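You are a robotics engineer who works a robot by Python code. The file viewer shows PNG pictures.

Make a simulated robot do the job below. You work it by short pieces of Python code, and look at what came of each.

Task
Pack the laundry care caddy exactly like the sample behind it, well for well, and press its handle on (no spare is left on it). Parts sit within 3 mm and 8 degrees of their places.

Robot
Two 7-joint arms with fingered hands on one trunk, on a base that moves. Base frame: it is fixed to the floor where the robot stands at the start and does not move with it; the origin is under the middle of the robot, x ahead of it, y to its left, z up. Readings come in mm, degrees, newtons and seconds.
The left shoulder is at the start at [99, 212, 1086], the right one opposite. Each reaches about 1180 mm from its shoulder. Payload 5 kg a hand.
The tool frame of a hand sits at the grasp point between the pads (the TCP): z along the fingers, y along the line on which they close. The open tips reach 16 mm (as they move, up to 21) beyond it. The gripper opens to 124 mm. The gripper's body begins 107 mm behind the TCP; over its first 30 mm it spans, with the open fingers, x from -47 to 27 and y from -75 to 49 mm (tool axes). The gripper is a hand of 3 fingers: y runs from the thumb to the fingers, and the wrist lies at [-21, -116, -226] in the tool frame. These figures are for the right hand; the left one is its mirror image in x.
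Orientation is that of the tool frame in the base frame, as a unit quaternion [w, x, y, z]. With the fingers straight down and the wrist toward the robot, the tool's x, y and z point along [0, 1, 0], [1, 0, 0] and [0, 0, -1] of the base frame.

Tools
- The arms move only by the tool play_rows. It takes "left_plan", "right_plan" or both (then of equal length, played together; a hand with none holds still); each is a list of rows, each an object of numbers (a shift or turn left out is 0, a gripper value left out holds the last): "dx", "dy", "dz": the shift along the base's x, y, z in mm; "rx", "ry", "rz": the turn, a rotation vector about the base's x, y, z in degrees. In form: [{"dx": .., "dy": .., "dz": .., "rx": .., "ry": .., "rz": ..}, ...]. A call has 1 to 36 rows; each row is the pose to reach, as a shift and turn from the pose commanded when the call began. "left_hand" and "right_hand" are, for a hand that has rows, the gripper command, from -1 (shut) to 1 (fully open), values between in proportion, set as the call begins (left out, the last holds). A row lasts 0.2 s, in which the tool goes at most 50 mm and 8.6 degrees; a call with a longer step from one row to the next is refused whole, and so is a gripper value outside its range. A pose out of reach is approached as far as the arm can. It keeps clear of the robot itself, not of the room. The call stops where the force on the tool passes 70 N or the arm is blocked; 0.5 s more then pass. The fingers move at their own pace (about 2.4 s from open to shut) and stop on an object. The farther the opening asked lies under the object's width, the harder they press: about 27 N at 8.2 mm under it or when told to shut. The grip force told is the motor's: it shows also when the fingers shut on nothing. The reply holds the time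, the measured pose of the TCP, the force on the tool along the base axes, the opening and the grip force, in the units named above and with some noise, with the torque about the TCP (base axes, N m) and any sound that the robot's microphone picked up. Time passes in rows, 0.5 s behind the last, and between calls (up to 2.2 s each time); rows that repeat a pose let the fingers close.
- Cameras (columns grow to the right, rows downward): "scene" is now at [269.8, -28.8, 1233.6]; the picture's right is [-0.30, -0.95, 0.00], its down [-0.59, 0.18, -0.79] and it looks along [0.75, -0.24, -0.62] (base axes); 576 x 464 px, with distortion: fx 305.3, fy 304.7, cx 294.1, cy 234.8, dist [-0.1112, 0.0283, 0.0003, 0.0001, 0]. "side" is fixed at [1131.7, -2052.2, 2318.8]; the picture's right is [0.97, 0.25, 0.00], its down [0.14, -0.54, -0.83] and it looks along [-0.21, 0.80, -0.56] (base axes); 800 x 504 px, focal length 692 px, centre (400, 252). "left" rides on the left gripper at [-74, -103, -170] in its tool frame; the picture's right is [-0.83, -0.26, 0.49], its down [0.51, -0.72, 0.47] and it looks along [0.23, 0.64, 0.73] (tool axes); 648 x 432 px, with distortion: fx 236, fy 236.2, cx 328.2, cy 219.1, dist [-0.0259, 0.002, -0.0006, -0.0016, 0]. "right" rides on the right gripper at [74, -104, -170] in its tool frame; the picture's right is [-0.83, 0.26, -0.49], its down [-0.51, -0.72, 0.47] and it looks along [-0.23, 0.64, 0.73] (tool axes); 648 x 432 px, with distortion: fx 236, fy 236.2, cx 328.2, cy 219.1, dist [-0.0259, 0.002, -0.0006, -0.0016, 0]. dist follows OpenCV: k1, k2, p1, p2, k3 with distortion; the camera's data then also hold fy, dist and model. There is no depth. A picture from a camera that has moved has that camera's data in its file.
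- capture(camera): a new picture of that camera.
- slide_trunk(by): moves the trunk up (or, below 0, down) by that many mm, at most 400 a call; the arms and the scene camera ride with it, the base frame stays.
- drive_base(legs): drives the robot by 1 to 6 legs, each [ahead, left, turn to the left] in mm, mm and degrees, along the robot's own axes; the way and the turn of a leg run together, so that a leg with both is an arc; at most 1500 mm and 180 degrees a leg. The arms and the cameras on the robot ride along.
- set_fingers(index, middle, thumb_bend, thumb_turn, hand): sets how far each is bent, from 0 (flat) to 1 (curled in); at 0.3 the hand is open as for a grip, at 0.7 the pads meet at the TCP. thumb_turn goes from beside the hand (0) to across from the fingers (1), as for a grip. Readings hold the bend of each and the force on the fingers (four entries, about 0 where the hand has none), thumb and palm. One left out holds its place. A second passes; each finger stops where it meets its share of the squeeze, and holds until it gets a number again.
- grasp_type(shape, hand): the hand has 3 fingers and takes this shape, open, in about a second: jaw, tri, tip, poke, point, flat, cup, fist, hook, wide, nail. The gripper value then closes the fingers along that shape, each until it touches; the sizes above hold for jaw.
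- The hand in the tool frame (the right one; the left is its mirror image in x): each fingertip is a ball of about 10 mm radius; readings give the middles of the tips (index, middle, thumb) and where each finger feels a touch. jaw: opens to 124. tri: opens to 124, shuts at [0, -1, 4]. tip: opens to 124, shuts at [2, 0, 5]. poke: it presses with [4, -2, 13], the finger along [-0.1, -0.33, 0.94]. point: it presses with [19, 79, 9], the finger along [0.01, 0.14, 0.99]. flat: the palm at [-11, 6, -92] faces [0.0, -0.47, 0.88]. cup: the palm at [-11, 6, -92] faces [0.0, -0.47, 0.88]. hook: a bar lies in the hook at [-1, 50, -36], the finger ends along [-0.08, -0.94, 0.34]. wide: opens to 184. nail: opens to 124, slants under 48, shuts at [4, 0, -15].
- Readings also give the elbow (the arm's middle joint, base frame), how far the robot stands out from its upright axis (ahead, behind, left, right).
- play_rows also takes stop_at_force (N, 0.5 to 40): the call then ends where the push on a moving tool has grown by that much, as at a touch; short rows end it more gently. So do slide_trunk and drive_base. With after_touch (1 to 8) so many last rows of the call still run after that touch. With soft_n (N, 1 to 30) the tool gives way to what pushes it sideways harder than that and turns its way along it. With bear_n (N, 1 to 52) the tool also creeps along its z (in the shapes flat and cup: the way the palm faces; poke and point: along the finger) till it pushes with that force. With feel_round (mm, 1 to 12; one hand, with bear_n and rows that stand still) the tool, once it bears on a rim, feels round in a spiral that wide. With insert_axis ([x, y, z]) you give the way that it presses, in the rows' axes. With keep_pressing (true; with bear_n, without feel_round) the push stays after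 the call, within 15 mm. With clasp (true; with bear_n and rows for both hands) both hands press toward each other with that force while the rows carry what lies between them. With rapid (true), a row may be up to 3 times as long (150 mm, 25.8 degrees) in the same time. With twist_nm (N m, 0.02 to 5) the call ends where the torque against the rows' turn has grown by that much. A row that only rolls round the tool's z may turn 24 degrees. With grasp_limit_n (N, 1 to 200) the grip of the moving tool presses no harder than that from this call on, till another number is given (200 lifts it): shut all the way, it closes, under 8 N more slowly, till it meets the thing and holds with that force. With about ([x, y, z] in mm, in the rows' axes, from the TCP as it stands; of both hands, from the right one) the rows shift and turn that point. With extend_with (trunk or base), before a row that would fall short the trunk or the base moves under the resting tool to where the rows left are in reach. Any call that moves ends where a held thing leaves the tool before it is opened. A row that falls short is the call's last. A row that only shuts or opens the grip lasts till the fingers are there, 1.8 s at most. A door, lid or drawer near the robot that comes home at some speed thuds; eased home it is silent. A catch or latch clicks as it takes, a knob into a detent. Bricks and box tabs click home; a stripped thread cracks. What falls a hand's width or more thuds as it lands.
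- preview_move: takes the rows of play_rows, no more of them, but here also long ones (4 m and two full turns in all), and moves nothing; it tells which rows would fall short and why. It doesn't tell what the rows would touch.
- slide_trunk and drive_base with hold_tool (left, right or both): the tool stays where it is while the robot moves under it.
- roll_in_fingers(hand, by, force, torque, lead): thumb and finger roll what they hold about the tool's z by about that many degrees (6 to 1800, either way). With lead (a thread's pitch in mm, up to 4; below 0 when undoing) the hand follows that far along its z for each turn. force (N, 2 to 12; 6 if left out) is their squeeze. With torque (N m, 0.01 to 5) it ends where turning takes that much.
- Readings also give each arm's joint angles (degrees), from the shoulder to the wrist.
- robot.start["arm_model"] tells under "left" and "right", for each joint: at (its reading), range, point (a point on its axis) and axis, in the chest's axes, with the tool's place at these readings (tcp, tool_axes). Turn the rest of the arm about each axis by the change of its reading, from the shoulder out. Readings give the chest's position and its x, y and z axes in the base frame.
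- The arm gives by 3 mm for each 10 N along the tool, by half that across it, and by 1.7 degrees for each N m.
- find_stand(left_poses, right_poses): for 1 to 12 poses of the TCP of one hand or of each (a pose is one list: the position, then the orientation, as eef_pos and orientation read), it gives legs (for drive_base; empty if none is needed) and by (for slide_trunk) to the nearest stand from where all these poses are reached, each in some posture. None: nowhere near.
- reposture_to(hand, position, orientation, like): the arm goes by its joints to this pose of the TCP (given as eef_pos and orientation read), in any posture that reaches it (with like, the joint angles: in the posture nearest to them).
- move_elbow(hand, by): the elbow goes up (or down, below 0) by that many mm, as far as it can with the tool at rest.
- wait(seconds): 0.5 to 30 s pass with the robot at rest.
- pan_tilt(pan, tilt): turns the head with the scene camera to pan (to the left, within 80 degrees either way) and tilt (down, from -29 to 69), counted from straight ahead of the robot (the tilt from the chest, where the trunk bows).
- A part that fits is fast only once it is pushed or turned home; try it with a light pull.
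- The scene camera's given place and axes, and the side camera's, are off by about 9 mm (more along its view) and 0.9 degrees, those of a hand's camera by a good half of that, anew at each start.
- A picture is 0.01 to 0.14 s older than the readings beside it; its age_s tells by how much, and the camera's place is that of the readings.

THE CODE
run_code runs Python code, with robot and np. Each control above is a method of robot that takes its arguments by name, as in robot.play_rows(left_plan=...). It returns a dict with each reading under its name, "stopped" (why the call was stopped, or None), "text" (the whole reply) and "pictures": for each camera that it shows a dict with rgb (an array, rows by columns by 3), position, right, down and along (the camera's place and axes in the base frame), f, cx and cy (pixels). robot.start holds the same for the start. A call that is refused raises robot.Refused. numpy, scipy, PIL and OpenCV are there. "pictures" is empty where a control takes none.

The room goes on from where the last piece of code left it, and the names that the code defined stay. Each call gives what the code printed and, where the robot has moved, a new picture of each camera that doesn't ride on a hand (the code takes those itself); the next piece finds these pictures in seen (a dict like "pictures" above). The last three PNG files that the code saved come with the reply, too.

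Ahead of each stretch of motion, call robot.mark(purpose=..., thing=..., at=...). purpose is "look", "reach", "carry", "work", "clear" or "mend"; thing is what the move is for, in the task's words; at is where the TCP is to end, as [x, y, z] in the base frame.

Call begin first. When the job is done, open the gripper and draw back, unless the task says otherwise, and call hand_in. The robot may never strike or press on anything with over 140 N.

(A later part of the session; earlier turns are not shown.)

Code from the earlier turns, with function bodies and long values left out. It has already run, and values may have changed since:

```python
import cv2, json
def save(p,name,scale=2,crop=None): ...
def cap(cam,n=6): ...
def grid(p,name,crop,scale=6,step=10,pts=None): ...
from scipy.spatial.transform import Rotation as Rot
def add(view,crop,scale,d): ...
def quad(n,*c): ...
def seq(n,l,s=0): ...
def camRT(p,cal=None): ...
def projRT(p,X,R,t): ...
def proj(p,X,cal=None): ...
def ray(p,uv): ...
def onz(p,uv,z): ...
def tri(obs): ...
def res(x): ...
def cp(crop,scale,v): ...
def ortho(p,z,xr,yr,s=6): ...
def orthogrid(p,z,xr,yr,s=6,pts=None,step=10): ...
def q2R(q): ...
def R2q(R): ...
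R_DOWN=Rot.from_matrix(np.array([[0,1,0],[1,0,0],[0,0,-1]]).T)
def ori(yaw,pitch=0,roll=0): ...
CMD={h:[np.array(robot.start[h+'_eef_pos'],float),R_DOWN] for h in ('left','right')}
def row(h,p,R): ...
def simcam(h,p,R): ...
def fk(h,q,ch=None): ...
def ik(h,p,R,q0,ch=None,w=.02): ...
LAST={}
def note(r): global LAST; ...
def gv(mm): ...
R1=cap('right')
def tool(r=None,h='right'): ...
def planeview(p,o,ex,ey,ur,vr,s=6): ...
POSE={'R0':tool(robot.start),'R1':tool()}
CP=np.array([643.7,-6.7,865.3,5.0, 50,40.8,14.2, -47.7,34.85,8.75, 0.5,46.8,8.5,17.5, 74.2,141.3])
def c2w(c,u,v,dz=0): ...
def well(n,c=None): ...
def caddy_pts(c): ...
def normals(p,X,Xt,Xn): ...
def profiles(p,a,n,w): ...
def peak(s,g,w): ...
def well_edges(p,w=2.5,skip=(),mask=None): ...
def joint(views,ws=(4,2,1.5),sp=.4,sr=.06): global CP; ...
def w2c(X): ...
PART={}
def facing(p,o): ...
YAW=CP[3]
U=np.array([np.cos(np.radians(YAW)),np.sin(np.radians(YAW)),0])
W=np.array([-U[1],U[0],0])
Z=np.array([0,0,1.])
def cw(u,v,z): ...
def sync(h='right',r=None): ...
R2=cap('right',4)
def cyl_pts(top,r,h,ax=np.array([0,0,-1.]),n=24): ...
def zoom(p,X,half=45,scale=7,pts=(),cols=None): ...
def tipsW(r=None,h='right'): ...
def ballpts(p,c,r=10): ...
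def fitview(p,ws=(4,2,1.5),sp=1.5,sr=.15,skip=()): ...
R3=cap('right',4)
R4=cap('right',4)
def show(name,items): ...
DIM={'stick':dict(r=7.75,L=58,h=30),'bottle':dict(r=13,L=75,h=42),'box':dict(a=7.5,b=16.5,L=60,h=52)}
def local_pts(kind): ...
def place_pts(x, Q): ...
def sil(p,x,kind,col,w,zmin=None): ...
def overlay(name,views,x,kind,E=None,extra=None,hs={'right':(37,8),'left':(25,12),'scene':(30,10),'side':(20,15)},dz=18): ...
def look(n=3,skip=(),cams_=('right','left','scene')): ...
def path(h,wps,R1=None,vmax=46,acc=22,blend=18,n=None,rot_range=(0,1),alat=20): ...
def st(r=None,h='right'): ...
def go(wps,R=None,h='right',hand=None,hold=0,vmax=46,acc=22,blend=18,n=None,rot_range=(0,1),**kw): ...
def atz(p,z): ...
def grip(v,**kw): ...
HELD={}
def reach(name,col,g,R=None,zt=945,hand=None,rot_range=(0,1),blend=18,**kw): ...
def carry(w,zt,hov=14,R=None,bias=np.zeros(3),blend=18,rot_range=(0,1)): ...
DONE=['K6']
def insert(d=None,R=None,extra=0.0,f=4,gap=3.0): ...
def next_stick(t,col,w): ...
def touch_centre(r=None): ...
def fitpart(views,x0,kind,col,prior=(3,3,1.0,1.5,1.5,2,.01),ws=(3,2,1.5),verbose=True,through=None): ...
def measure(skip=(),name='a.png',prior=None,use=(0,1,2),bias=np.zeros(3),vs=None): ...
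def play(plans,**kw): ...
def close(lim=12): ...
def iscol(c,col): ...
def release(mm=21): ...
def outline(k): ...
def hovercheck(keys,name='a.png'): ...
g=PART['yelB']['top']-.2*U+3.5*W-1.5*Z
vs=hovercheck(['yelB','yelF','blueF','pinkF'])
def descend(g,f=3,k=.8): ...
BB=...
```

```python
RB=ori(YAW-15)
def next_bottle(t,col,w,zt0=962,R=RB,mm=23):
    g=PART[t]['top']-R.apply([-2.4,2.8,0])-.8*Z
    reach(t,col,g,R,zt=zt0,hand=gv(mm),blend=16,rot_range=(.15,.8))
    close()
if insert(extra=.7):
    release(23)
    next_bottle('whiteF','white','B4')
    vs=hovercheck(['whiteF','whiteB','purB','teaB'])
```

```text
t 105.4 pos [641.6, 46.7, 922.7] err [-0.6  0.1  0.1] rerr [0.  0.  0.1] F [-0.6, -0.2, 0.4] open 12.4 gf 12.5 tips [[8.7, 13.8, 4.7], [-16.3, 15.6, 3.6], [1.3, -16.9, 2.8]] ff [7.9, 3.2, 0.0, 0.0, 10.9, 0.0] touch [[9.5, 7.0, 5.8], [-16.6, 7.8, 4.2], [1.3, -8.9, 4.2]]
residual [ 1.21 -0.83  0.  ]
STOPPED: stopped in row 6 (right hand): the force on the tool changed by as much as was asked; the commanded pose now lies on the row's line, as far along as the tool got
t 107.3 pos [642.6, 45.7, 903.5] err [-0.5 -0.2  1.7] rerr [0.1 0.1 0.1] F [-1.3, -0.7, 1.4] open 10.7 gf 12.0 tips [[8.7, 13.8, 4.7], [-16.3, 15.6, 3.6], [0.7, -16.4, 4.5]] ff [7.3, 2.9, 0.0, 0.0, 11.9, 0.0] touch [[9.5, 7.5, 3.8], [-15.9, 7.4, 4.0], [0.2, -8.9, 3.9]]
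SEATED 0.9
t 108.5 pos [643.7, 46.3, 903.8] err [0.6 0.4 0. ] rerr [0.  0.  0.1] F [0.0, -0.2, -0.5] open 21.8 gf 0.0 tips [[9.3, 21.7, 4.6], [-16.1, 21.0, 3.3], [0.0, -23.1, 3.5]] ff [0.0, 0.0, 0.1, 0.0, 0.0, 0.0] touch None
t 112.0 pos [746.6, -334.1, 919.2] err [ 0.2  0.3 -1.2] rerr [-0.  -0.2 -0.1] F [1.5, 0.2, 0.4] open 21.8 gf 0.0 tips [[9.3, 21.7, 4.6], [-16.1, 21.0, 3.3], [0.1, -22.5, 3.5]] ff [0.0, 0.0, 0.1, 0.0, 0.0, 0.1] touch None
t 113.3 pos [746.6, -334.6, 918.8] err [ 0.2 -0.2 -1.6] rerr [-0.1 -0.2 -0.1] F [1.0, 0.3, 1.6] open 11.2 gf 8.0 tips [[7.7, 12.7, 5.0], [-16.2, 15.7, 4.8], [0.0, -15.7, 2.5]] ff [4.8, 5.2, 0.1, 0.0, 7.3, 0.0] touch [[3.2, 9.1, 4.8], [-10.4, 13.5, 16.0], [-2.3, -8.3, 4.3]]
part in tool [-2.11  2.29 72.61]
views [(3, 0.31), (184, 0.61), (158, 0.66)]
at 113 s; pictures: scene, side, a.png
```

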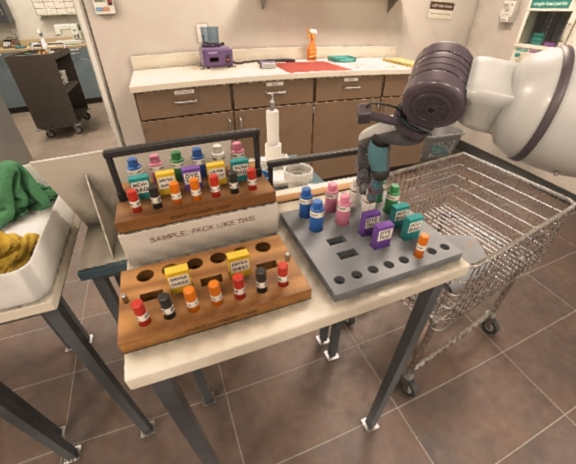

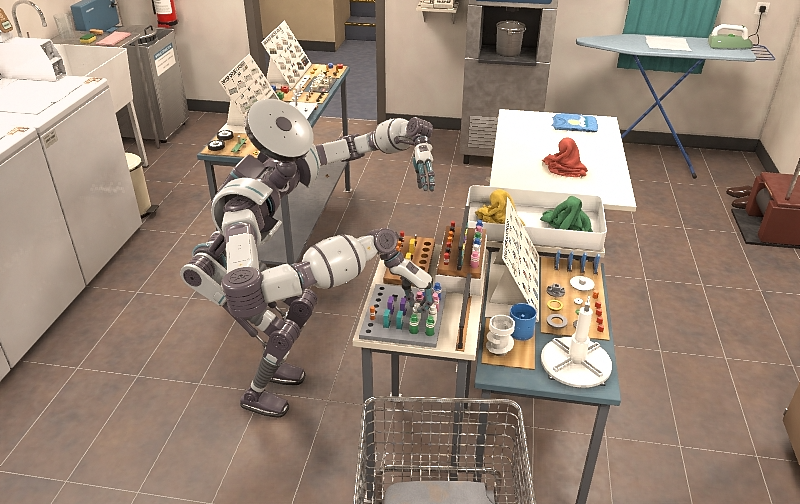

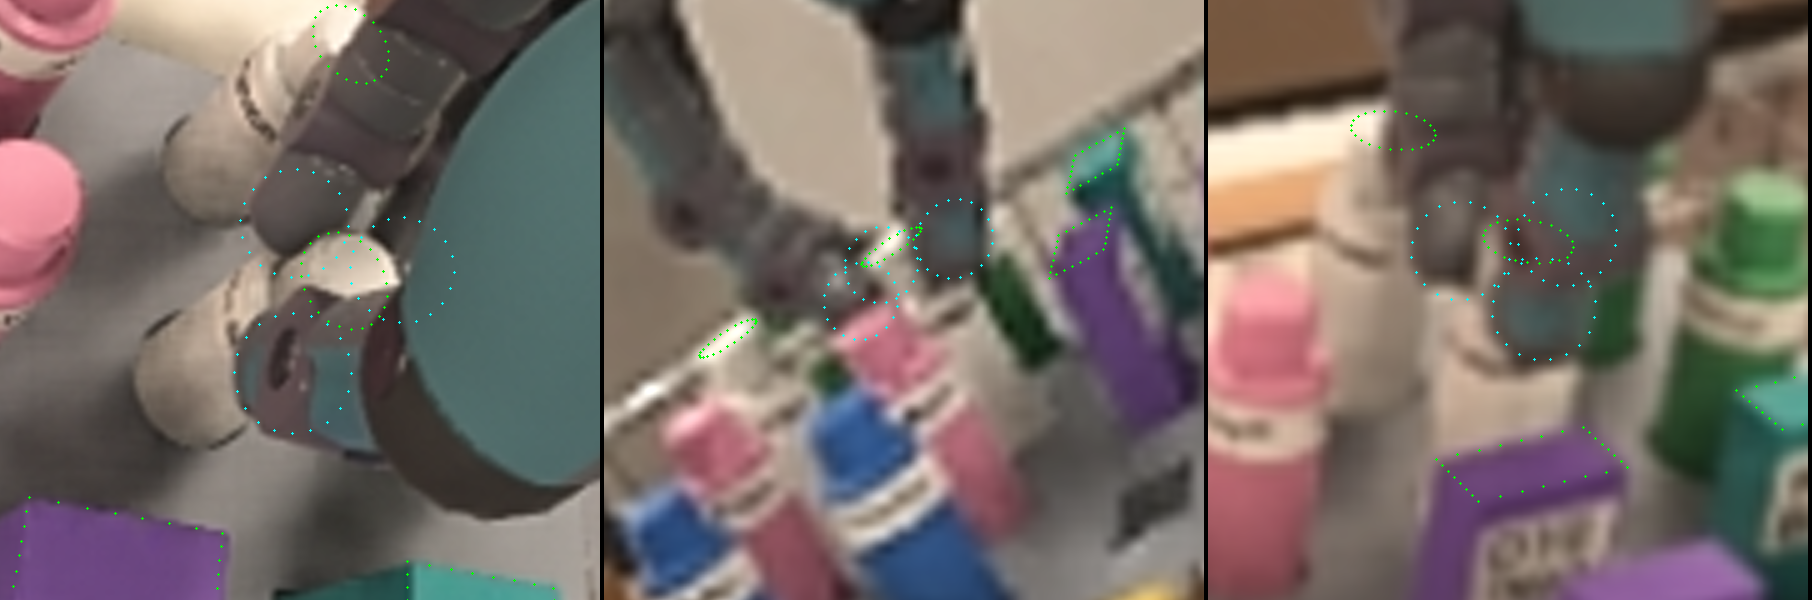

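```python
BT=np.array([-.5,-2,-.6])
carry('B4',1005,bias=BT,hov=16,blend=14)
measure(bias=BT,prior=(5,5,.8,5,5,.01,.02))
vs=HELD['vs'];show('b.png',[planeview(q,HELD['x'][:3],facing(q,HELD['x'][:3]),-Z,(-28,28),(-85,30),8) for q in vs])
```

```text
t 116.9 pos [699.7, -60.1, 950.4] err [-0.1 -0.4 -1.4] rerr [-0.  -0.2 -0.1] F [0.8, 0.3, -0.7] open 9.8 gf 8.5 tips [[8.0, 14.1, 5.2], [-16.7, 15.0, 5.8], [-0.2, -15.4, 2.4]] ff [4.7, 4.5, 0.0, 0.0, 8.1, 0.0] touch [[4.2, 8.7, 5.2], [-10.2, 11.3, 11.1], [-1.7, -6.7, 5.0]]
views [(160, 0.43), (137, 0.54), (143, 0.61)]
touch centre [-4.24  3.11  7.1 ]
fit [699.14 -57.72 879.33   6.4    3.66   5.14   1.02] n [42, 51, 25] rms 0.83
to well u,v,z [  0.12  -4.59 -15.54] foot in tool [ 2.23 -1.17 71.06] expected [-2.11  2.29 72.61]
at 117 s; pictures: scene, side, a.png, b.png
```

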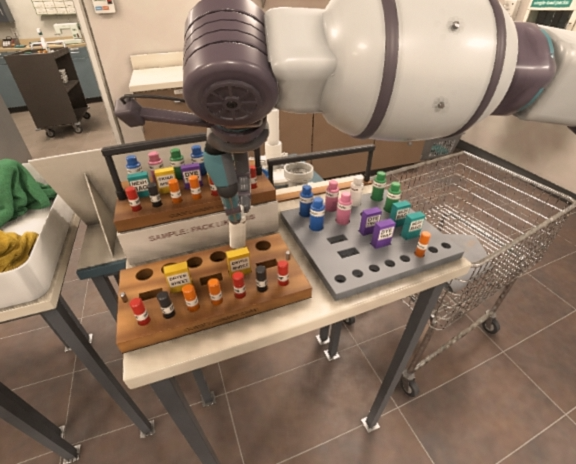

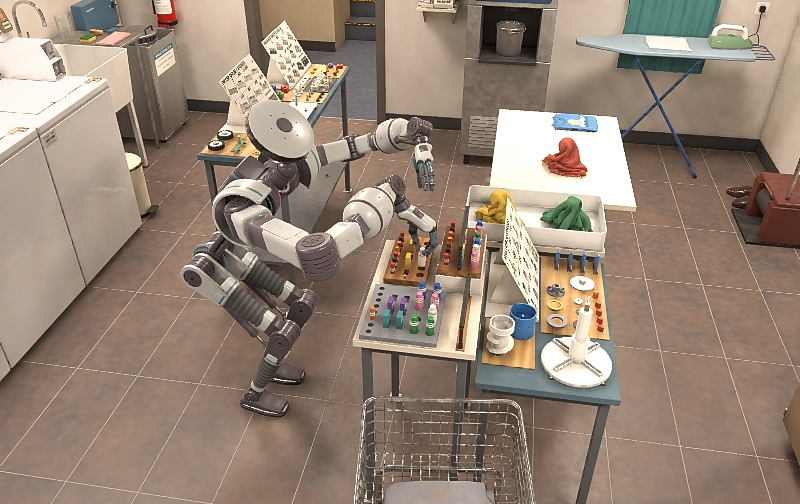

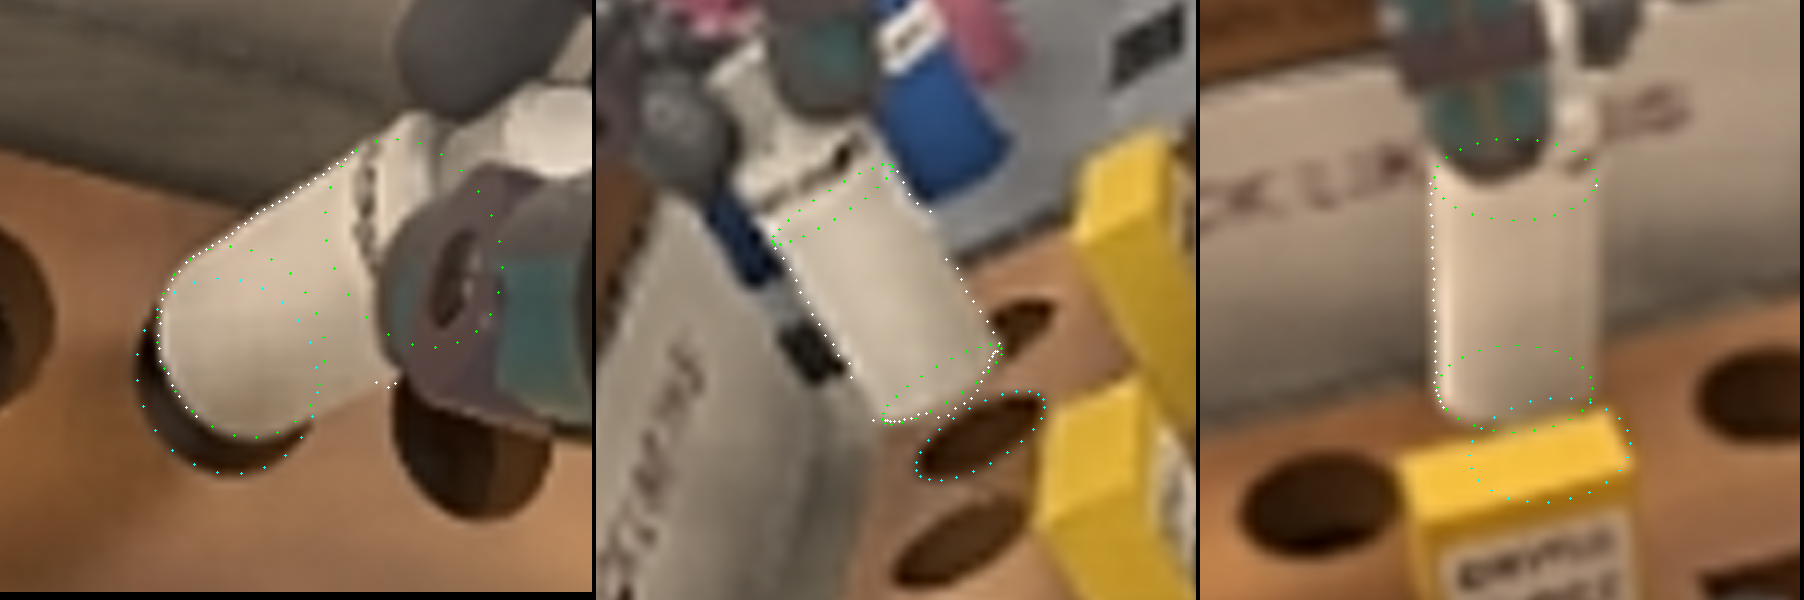

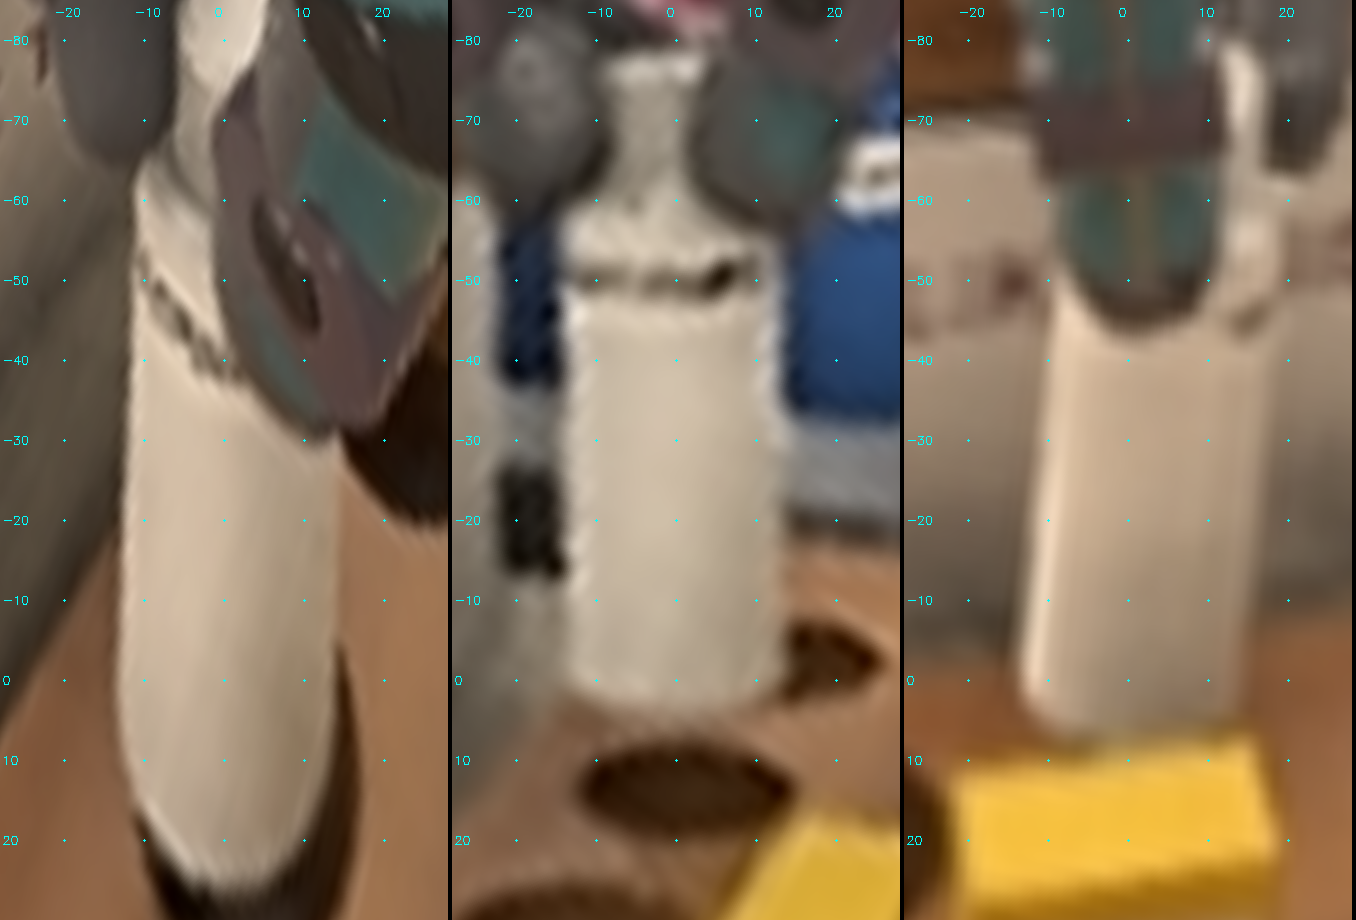

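```python
_isc2=iscol
def iscol(c,col):
    if col=='white':
        hsv=cv2.cvtColor(np.clip(c,0,255).astype(np.float32)[None]/255,cv2.COLOR_RGB2HSV)[0];return (hsv[:,2]*255>120)&(hsv[:,1]<.36)
    return _isc2(c,col)
measure(bias=np.array([4.3,-3.4,-1.2]),prior=(5,5,.8,8,8,.01,.02),vs=vs)
def upright(k=1.):
    x=HELD['x'];dy=(CP[3]-x[5]) if HELD['kind']=='box' else 0
    return Rot.from_rotvec(np.radians([-k*x[3],-k*x[4],dy]))*CMD['right'][1]
def stage1(R=None,gap=3.0,d=None):
    d=HELD['d'] if d is None else d;c=CMD['right'][0].copy();p0,R0_=tool();w=well(HELD['well'])
    ft=R0_.inv().apply(w-d-p0);HELD['ft']=ft
    x=HELD['x'];HELD['Rt']=R0_.inv()*Rot.from_rotvec(np.radians([x[3],x[4],0]))*Rot.from_euler('z',x[5],degrees=True)
    R=R if R is not None else CMD['right'][1];Rn=R*CMD['right'][1].inv()*R0_
    want=w+gap*Z-Rn.apply(ft)
    go([c+want-p0],R,acc=12)
def stage2(extra=.5,f=4):
    p,R=tool();w=well(HELD['well']);foot=p+R.apply(HELD['ft']);e=w-foot;h=-e[2];e[2]=0;print('residual',e,'height',round(h,1))
    c=CMD['right'][0].copy();zend=c[2]-h-DEPTH-extra
    wp=[c+e*.8-Z*max(1,h-2.5),atz(c+e*.8,zend)] if np.linalg.norm(e)>.45 else [atz(c,zend)]
    r=go(wp,acc=5,vmax=5,blend=.5,stop_at_force=f)
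    z=r['right_eef_pos'][2]
    if r['stopped']: CMD['right'][0][2]=z+.3
    dep=w[2]-(foot[2]+z-p[2]);ok=dep>DEPTH-2.5
    print('SEATED' if ok else 'NOT SEATED','depth',round(dep,1))
    if ok: DONE.append(HELD['well'])
    return ok
DEPTH=16.8
stage1(upright(.9),gap=8)
HELD['foot']=HELD['ft'].copy();measure(prior=(2,2,.6,2,2,.01,.02),name='b.png')
```

```text
touch centre [-4.24  3.11  7.1 ]
fit [698.88 -57.69 880.03   7.2    4.39   5.14   1.03] n [63, 42, 48] rms 0.7
to well u,v,z [  0.37  -4.64 -16.24] foot in tool [ 2.21 -1.42 70.37] expected [-2.11  2.29 72.61]
t 117.8 pos [696.0, -57.3, 942.6] err [ 0.2 -1.  -0.7] rerr [-0.   0.3 -0.1] F [-0.1, -0.6, 0.2] open 9.1 gf 9.0 tips [[8.0, 14.1, 5.2], [-16.7, 15.0, 5.8], [-0.2, -15.4, 2.4]] ff [4.8, 4.6, 0.0, 0.1, 7.6, 0.0] touch [[2.7, 7.7, 4.8], [-9.6, 11.1, 10.6], [-1.8, -7.3, 4.7]]
views [(158, 0.47), (141, 0.66), (143, 0.61)]
touch centre [-5.5   1.98  6.7 ]
fit [699.16 -62.21 871.34   1.31   0.29   5.17   1.03] n [54, 48, 30] rms 0.79
to well u,v,z [ 0.5  -0.11 -7.55] foot in tool [ 2.91 -1.94 71.41] expected [ 2.21 -1.42 70.37]
at 118 s; pictures: scene, side, a.png, b.png
```

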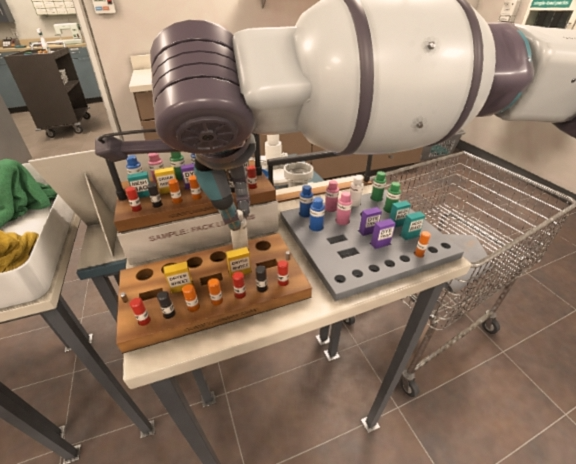

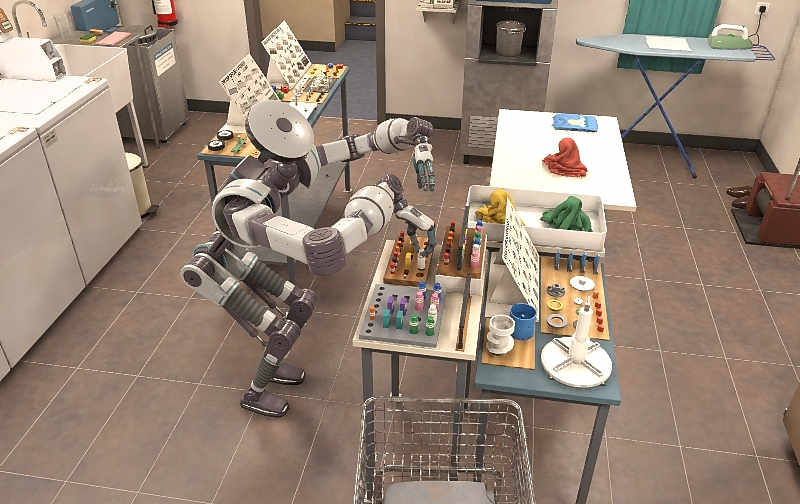

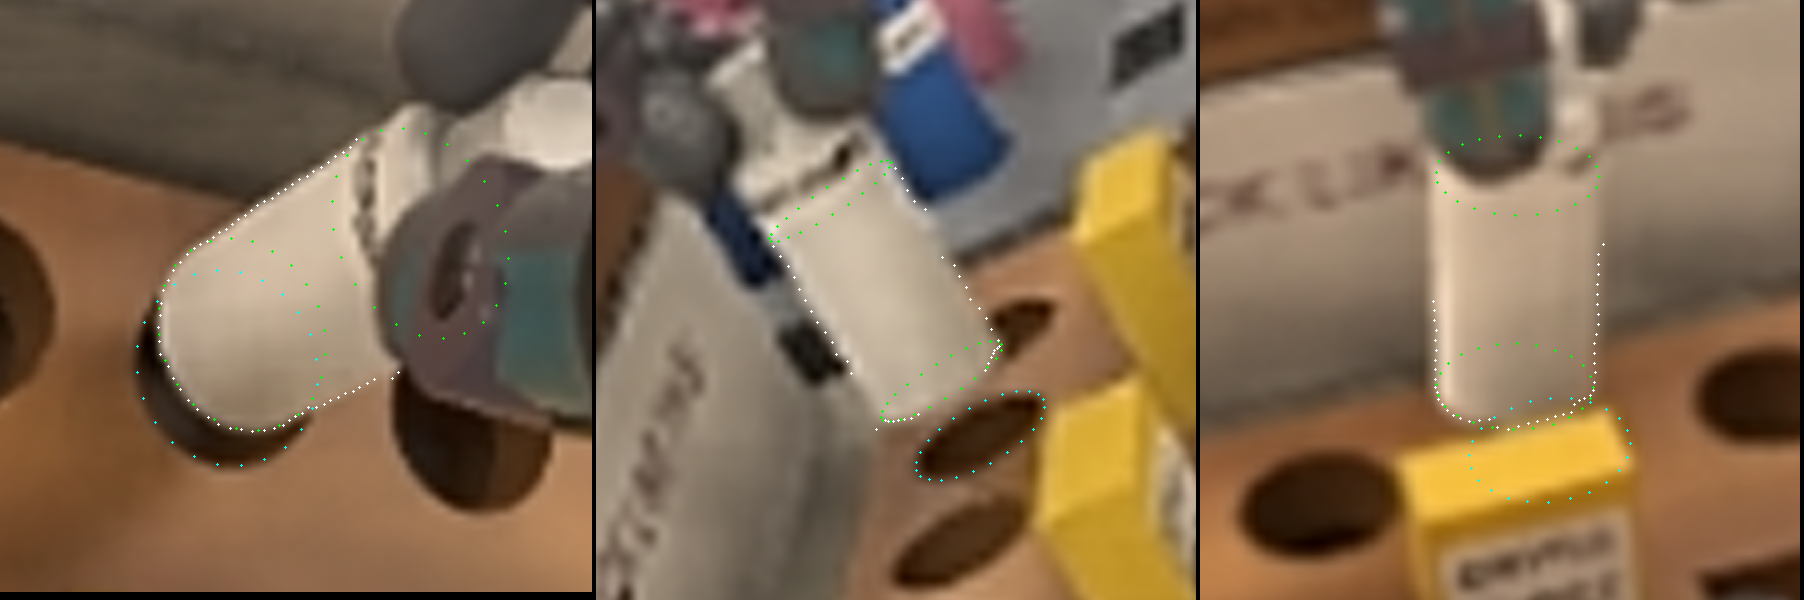

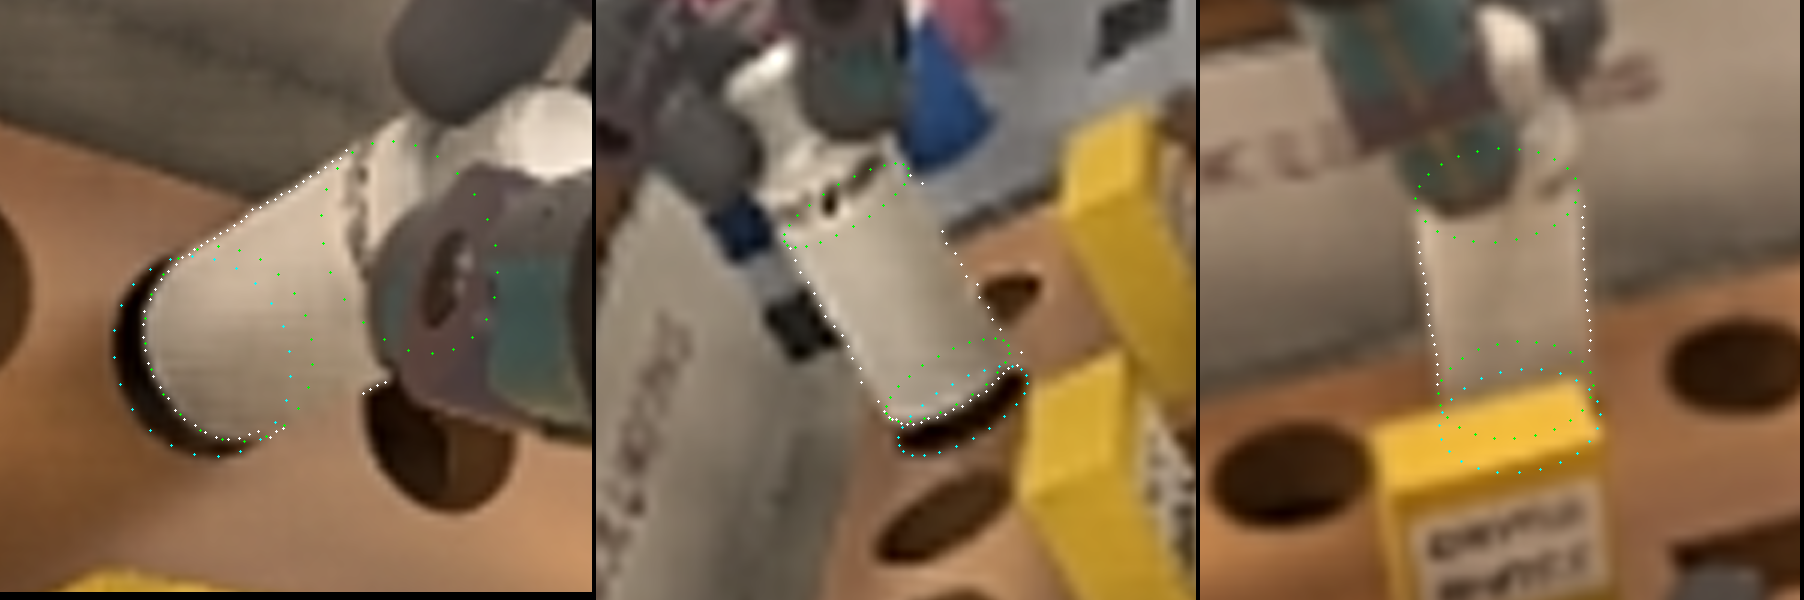

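```python
def setft():
    p,R=tool();HELD['ft']=R.inv().apply(HELD['x'][:3]-p)
setft()
if stage2():
    release(23)
    g=PART['purB']['top']+.1*U+3.2*W-1.5*Z
    reach('purB','pur',g+22*Z,zt=958,hand=gv(19.5),blend=14,rot_range=(.15,.8))
    vs=hovercheck(['purB','purF','pinkF','teaB'])
```

```text
residual [ 0.51 -0.07  0.  ] height 7.6
t 119.5 pos [696.1, -55.2, 918.3] err [-0.1  1.1 -0.1] rerr [-0.1 -0.3 -0.2] F [0.4, 0.1, 2.7] open 9.4 gf 11.2 tips [[8.0, 14.1, 5.2], [-16.7, 15.0, 5.8], [-0.2, -15.4, 2.4]] ff [4.9, 4.7, 0.0, 0.0, 8.4, 0.0] touch [[2.7, 8.5, 5.8], [-11.5, 11.1, 10.2], [-1.9, -8.4, 5.9]]
SEATED depth 16.7
t 120.8 pos [696.4, -57.1, 916.5] err [ 0.2 -0.8 -1.9] rerr [-0.1 -0.1 -0.1] F [-0.2, -0.4, -0.6] open 24.2 gf 0.2 tips [[8.7, 21.3, 4.6], [-16.5, 22.1, 4.8], [0.1, -22.8, 2.7]] ff [0.0, 0.1, 0.1, 0.1, 0.0, 0.0] touch None
t 123.4 pos [696.4, -309.3, 925.8] err [-0.2  0.1  0.3] rerr [-0.2 -0.  -0.2] F [0.6, 0.2, -1.2] open 19.7 gf 0.1 tips [[9.2, 19.4, 4.7], [-15.6, 20.0, 5.3], [0.0, -19.8, 2.7]] ff [0.1, 0.1, 0.0, 0.2, 0.0, 0.0] touch None
views [(70, 0.46), (149, 0.62), (151, 0.62)]
at 123 s; pictures: scene, side, a.png
```

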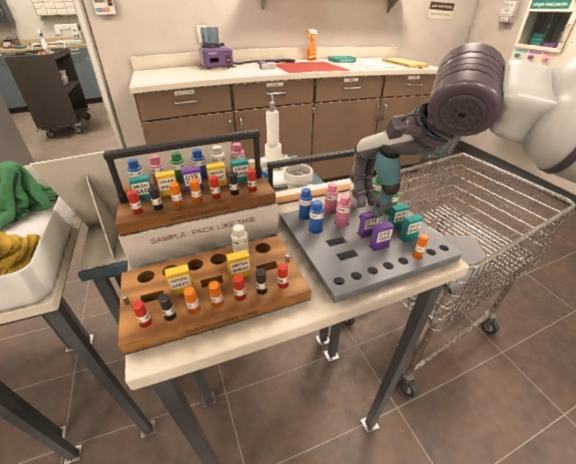

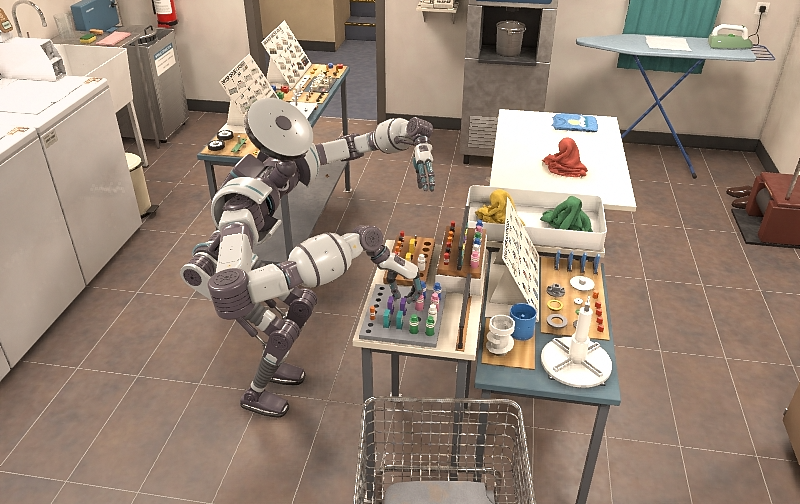

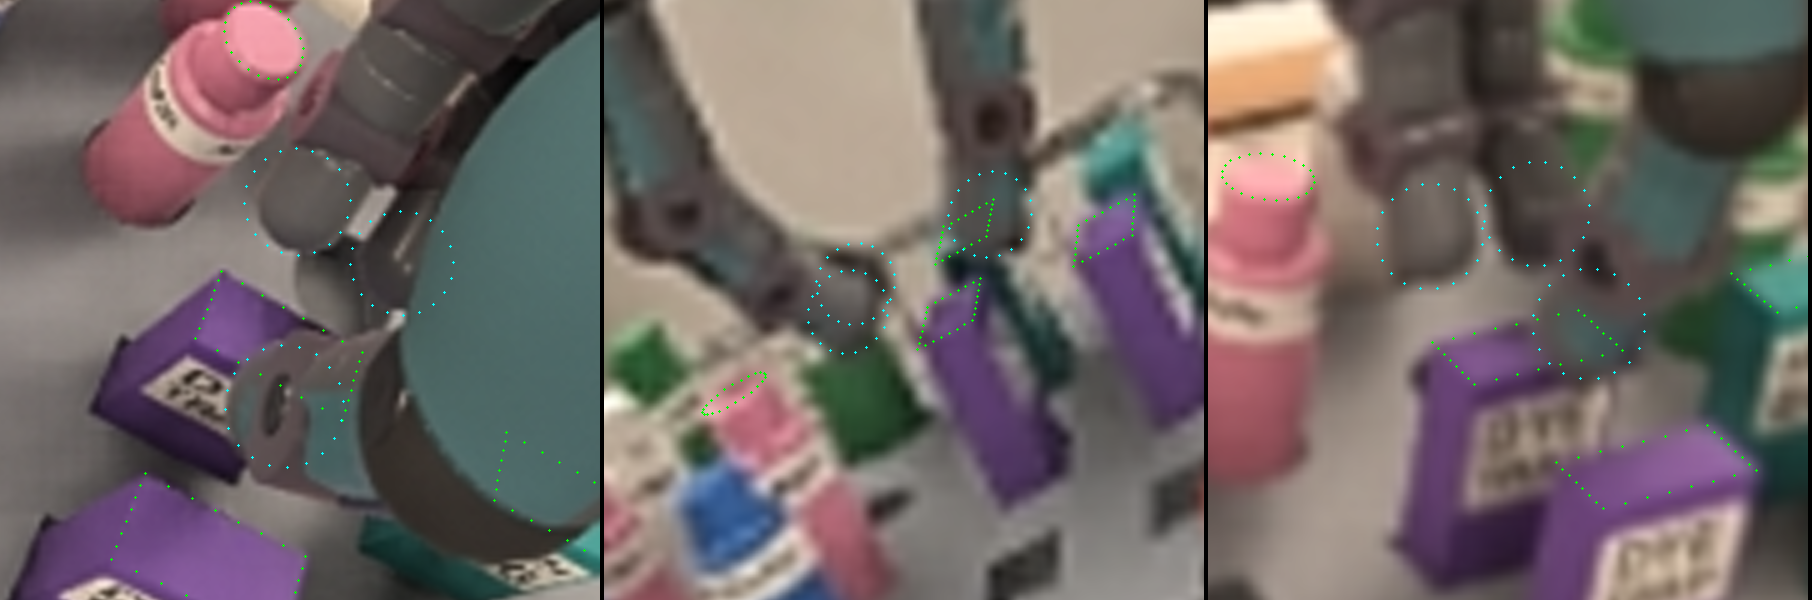

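```python
descend(g)
close()
BB=np.array([-.6,-1.5,-.4])
carry('X2',977,bias=BB,blend=14)
measure(bias=BB)
```

```text
t 125.1 pos [695.9, -310.2, 904.8] err [-0.8 -0.8  1.6] rerr [-0.2 -0.  -0.2] F [0.5, 0.2, 0.2] open 19.7 gf 0.1 tips [[9.2, 19.4, 4.7], [-15.6, 20.0, 5.3], [0.0, -19.8, 2.7]] ff [0.0, 0.0, 0.0, 0.0, 0.1, 0.1] touch None
t 126.2 pos [695.9, -310.2, 904.6] err [-0.8 -0.8  1.4] rerr [-0.2 -0.  -0.2] F [0.4, -0.6, -0.2] open 11.9 gf 12.5 tips [[8.1, 14.9, 5.3], [-15.7, 14.6, 4.7], [0.0, -16.3, 2.3]] ff [7.5, 4.2, 0.1, 0.0, 11.5, 0.0] touch [[8.0, 7.7, 4.2], [-15.4, 7.1, 4.9], [0.5, -7.8, 4.5]]
part in tool [-2.27  0.67 58.41]
t 129.5 pos [643.2, -0.6, 935.3] err [-1.7  2.1 -0.5] rerr [-0.2 -0.  -0.2] F [0.5, 0.6, -1.0] open 11.2 gf 12.0 tips [[8.1, 14.9, 5.3], [-15.7, 14.6, 4.7], [0.0, -16.3, 2.3]] ff [7.4, 4.1, 0.1, 0.0, 11.4, 0.0] touch [[9.7, 8.5, 4.9], [-16.0, 6.9, 5.3], [-0.3, -8.3, 4.4]]
views [(111, 0.39), (122, 0.61), (110, 0.62)]
fit [643.99  -4.75 878.43  -0.14   1.34   4.26   0.99] n [66, 22, 44] rms 0.64
to well u,v,z [  0.29  -0.91 -14.64] foot in tool [-4.04  0.44 56.88] expected [-2.27  0.67 58.41]
at 130 s; pictures: scene, side, a.png
```

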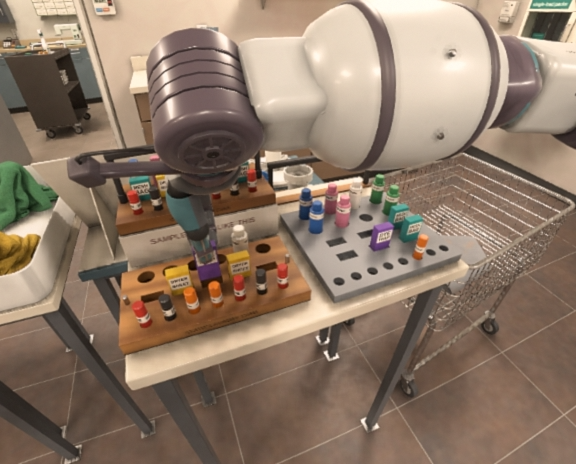

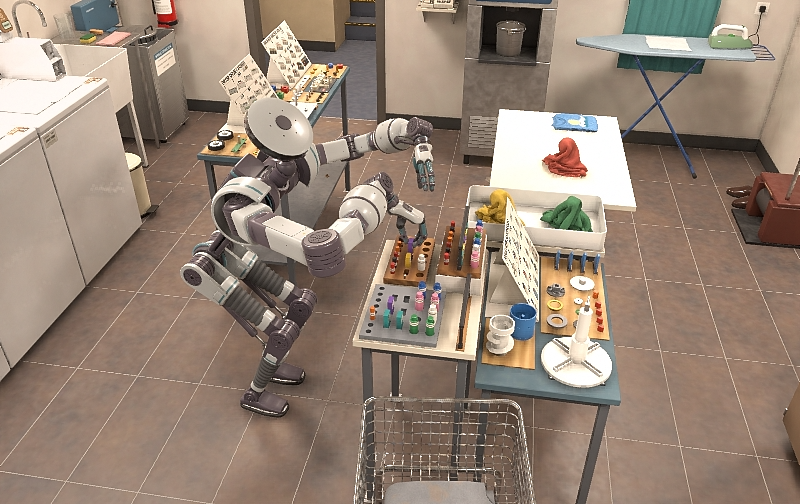

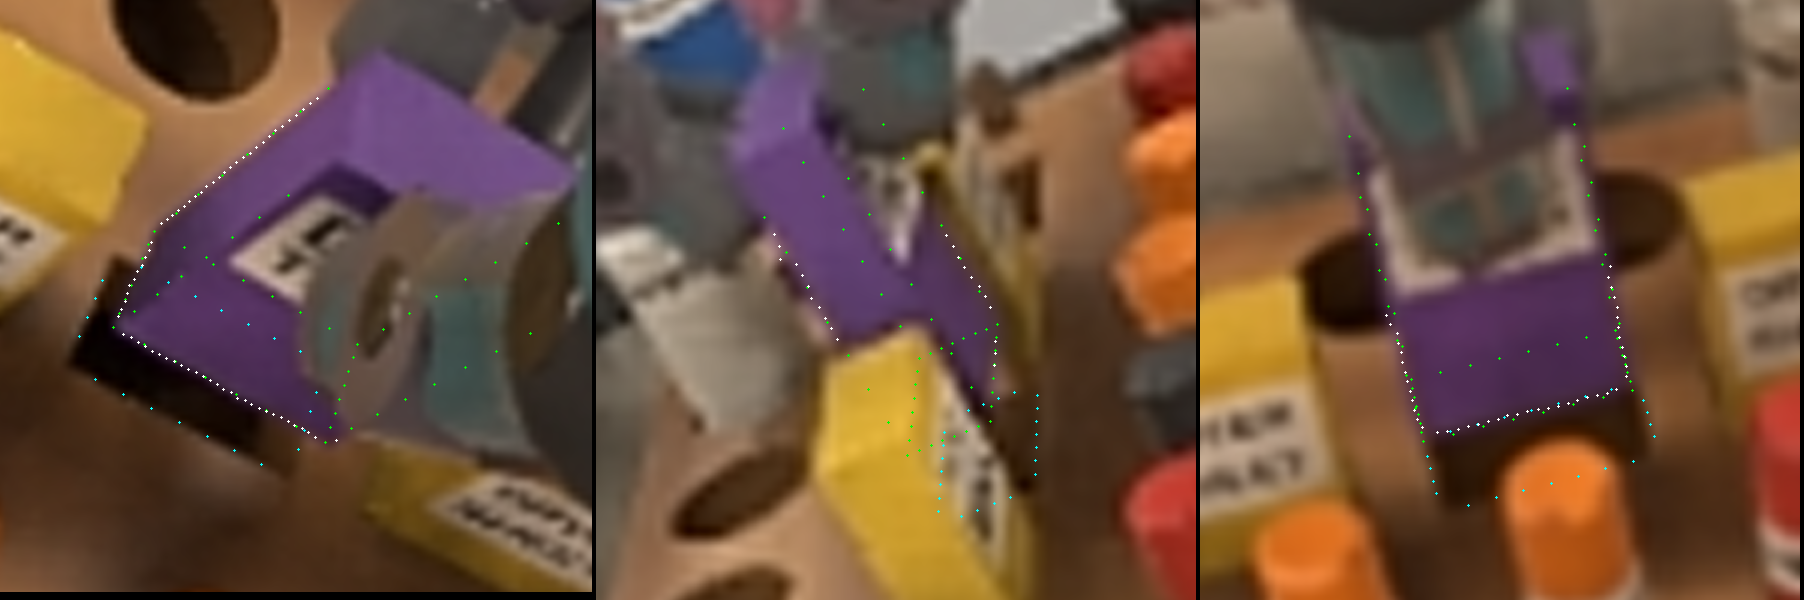

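```python
def next_bottle(t,col,zt0=962,R=RB,mm=23,dz=.8):
    g=PART[t]['top']-R.apply([-2.8,2.2,0])+dz*Z
    reach(t,col,g+10*Z,R,zt=zt0,hand=gv(mm),blend=16,rot_range=(.15,.8))
    e=g-tool()[0];go([CMD['right'][0]+e*[.7,.7,1]],acc=10)
    close()
stage1(Rot.from_euler('z',.8,degrees=True)*CMD['right'][1])
if stage2():
    release(23)
    next_bottle('greenF','green')
    BT=np.array([0,-2,-.8])
    carry('B2',1008,bias=BT,hov=16,blend=14)
    measure(bias=BT,prior=(5,5,.8,6,6,.01,.02))
```

```text
t 130.3 pos [644.1, -4.7, 924.6] err [-1.2 -1.1  0.4] rerr [-0.2  0.2 -0.1] F [0.1, 0.3, 0.2] open 11.2 gf 12.0 tips [[8.1, 14.9, 5.3], [-15.7, 14.6, 4.7], [0.0, -16.3, 2.3]] ff [7.5, 4.0, 0.1, 0.1, 11.4, 0.1] touch [[8.7, 8.6, 4.0], [-15.6, 6.7, 4.3], [0.6, -8.3, 4.1]]
residual [-0.43  3.22  0.  ] height 3.9
t 131.8 pos [645.8, -1.5, 902.8] err [ 0.9 -0.5 -0.1] rerr [-0.3  0.2 -0.1] F [-0.4, -0.6, -0.9] open 11.2 gf 11.8 tips [[8.1, 14.9, 5.3], [-15.7, 14.6, 4.7], [0.0, -16.3, 2.3]] ff [7.4, 4.0, 0.0, 0.0, 11.3, 0.0] touch [[8.5, 7.3, 3.6], [-15.9, 7.1, 4.8], [-0.3, -8.1, 4.2]]
SEATED depth 17.9
t 133.2 pos [645.7, -1.4, 902.9] err [ 0.8 -0.4 -0. ] rerr [-0.2  0.2 -0.1] F [0.3, -0.1, 0.2] open 21.7 gf 0.2 tips [[8.3, 21.1, 5.0], [-15.7, 21.2, 4.6], [0.0, -21.3, 3.5]] ff [0.0, 0.0, 0.1, 0.0, 0.0, 0.0] touch None
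t 136.7 pos [752.4, -393.6, 932.6] err [-0.1  0.   0.6] rerr [ 0.1 -0.1 -0.2] F [0.0, 0.7, 0.1] open 22.5 gf 0.0 tips [[8.3, 21.1, 5.0], [-14.4, 21.4, 4.9], [0.0, -21.3, 3.5]] ff [0.0, 0.0, 0.1, 0.0, 0.1, 0.0] touch None
t 137.5 pos [753.1, -394.4, 920.9] err [ 0.6 -0.7 -0.5] rerr [ 0.1 -0.2 -0.1] F [0.7, 0.5, -0.8] open 22.5 gf 0.0 tips [[8.3, 21.1, 5.0], [-14.4, 21.4, 4.9], [0.0, -21.3, 3.5]] ff [0.0, 0.1, 0.0, 0.0, 0.1, 0.0] touch None
t 138.8 pos [752.9, -394.5, 921.3] err [ 0.4 -0.8 -0.1] rerr [-0.1 -0.2 -0.3] F [-0.4, -0.6, 0.6] open 10.6 gf 8.1 tips [[7.8, 12.5, 5.2], [-16.3, 13.6, 4.5], [-0.3, -17.0, 3.0]] ff [3.8, 3.7, 0.1, 0.0, 5.4, 0.0] touch [[3.6, 6.8, 4.3], [-10.2, 10.3, 10.6], [-1.9, -8.5, 4.0]]
part in tool [-1.94  1.3  75.11]
t 142.9 pos [692.5, 20.9, 954.0] err [-0.9 -0.1 -0.1] rerr [ 0.1  0.1 -0.3] F [0.6, 0.2, -0.7] open 9.7 gf 10.6 tips [[9.2, 11.5, 4.6], [-15.4, 12.5, 5.5], [-0.3, -17.0, 3.0]] ff [3.6, 5.0, 0.1, 0.1, 7.5, 0.1] touch [[2.8, 5.6, 4.8], [-10.2, 8.6, 7.1], [-2.2, -8.8, 4.2]]
views [(102, 0.44), (92, 0.82), (100, 0.5)]
touch centre [-5.26  0.33  5.37]
fit [689.21  19.82 879.79   3.82   3.64   5.14   0.99] n [43, 60, 56] rms 1.0
to well u,v,z [  3.06  -0.87 -16.  ] foot in tool [-1.74 -2.93 74.21] expected [-1.94  1.3  75.11]
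at 143 s; pictures: scene, side, a.png
```

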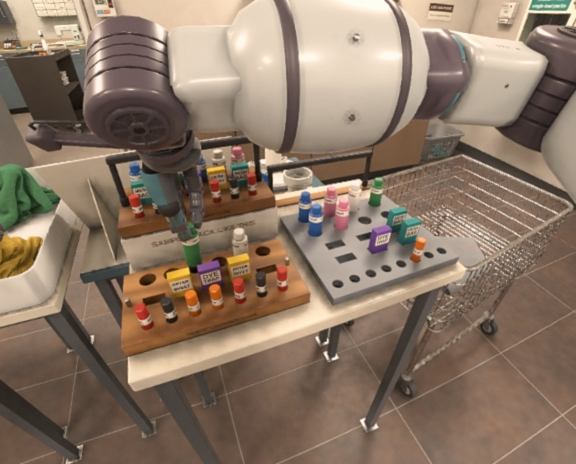

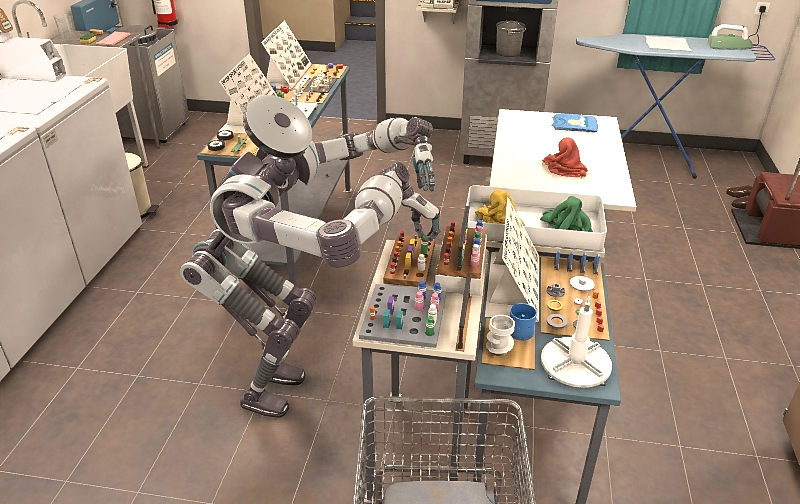

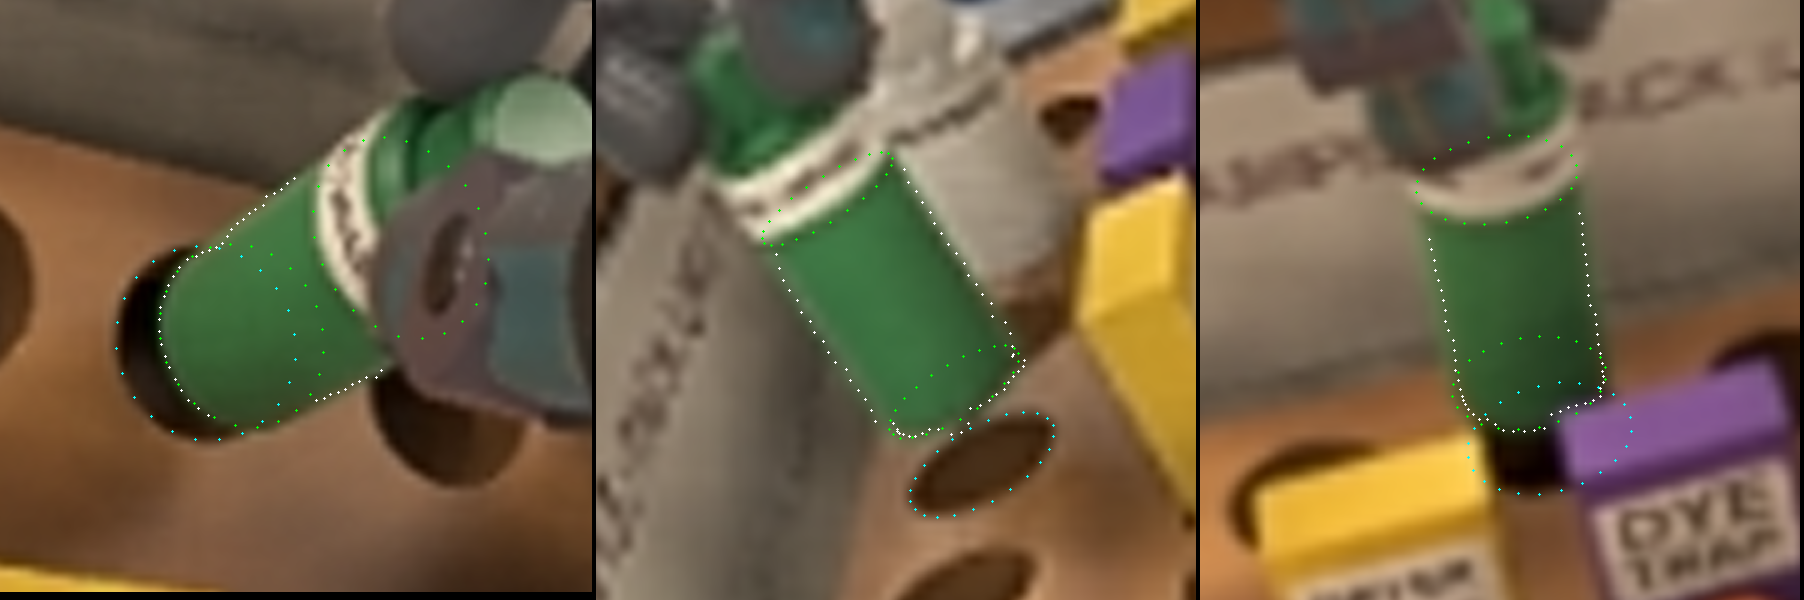

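```python
def rawRT(p):
    R=np.array([p['right'],p['down'],p['along']]).T;u,s,vt=np.linalg.svd(R);return u@vt,np.array(p['position'])
p0,R0_=tool(robot.start);Rc,tc=rawRT(robot.start['pictures']['right'])
T_R=R_DOWN.as_matrix().T@Rc;T_t=R_DOWN.as_matrix().T@(tc-p0)
def toolcam(p):
    Rc,tc=rawRT(p);R=Rc@T_R.T;return tc-R@T_t,Rot.from_matrix(R)
for q,pp in [(R1,POSE['R1'][0]),(HELD['vs'][0],tool()[0])]:
    print(toolcam(q)[0],pp,toolcam(q)[0]-pp)
print([q['adj'] for q in HELD['vs']])
print(robot.capture(camera='right')['pictures']['right']['position'],HELD['vs'][0]['position'])
print(LAST['chest position'],LAST['right_joint angles'])
```

```text
[ 719.61 -248.83 1009.54] [ 720.3 -248.6 1010.1] [-0.69 -0.23 -0.56]
[691.85  22.91 954.52] [692.5  20.9 954. ] [-0.65  2.01  0.52]
[array([ 0.28, -0.03, -0.33, -0.09,  0.08, -0.06]), array([-0.95,  0.68,  0.23, -0.16,  0.02, -0.04]), array([ 0.42,  0.39,  0.01, -0.04,  0.03, -0.01])]
[ 603.4  112.6 1125. ] [ 603.4  112.6 1125. ]
[81.3, -0.1, 1101.3] [137.1, 30.0, -90.4, 117.7, 64.3, -94.6, 96.3]
at 143 s; pictures: none, as the robot has not moved
```

```python
r=note(robot.wait(seconds=.5));st(r)
c=robot.capture(camera='right')['pictures']['right'];print(toolcam(c)[0],toolcam(c)[0]-tool()[0],np.degrees((toolcam(c)[1]*tool()[1].inv()).as_rotvec()))
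for q in (R2,R3,R4): print(toolcam(q)[0])
```

```text
t 143.4 pos [692.7, 21.0, 953.9] err [-0.7 -0.  -0.2] rerr [ 0.1  0.1 -0.3] F [0.1, 0.0, -0.2] open 10.2 gf 10.4 tips [[9.5, 11.0, 5.4], [-14.9, 13.6, 4.4], [-0.3, -17.0, 3.0]] ff [4.5, 6.0, 0.0, 0.0, 8.8, 0.0] touch [[4.4, 6.3, 4.4], [-9.7, 7.6, 6.9], [-2.4, -8.0, 4.0]]
[692.09  22.99 954.39] [-0.61  1.99  0.49] [0.11 0.05 0.13]
[ 589.55 -200.96  925.59]
[ 587.78 -202.52  901.74]
[ 601.62 -110.51  931.83]
at 143 s; pictures: scene, side
```

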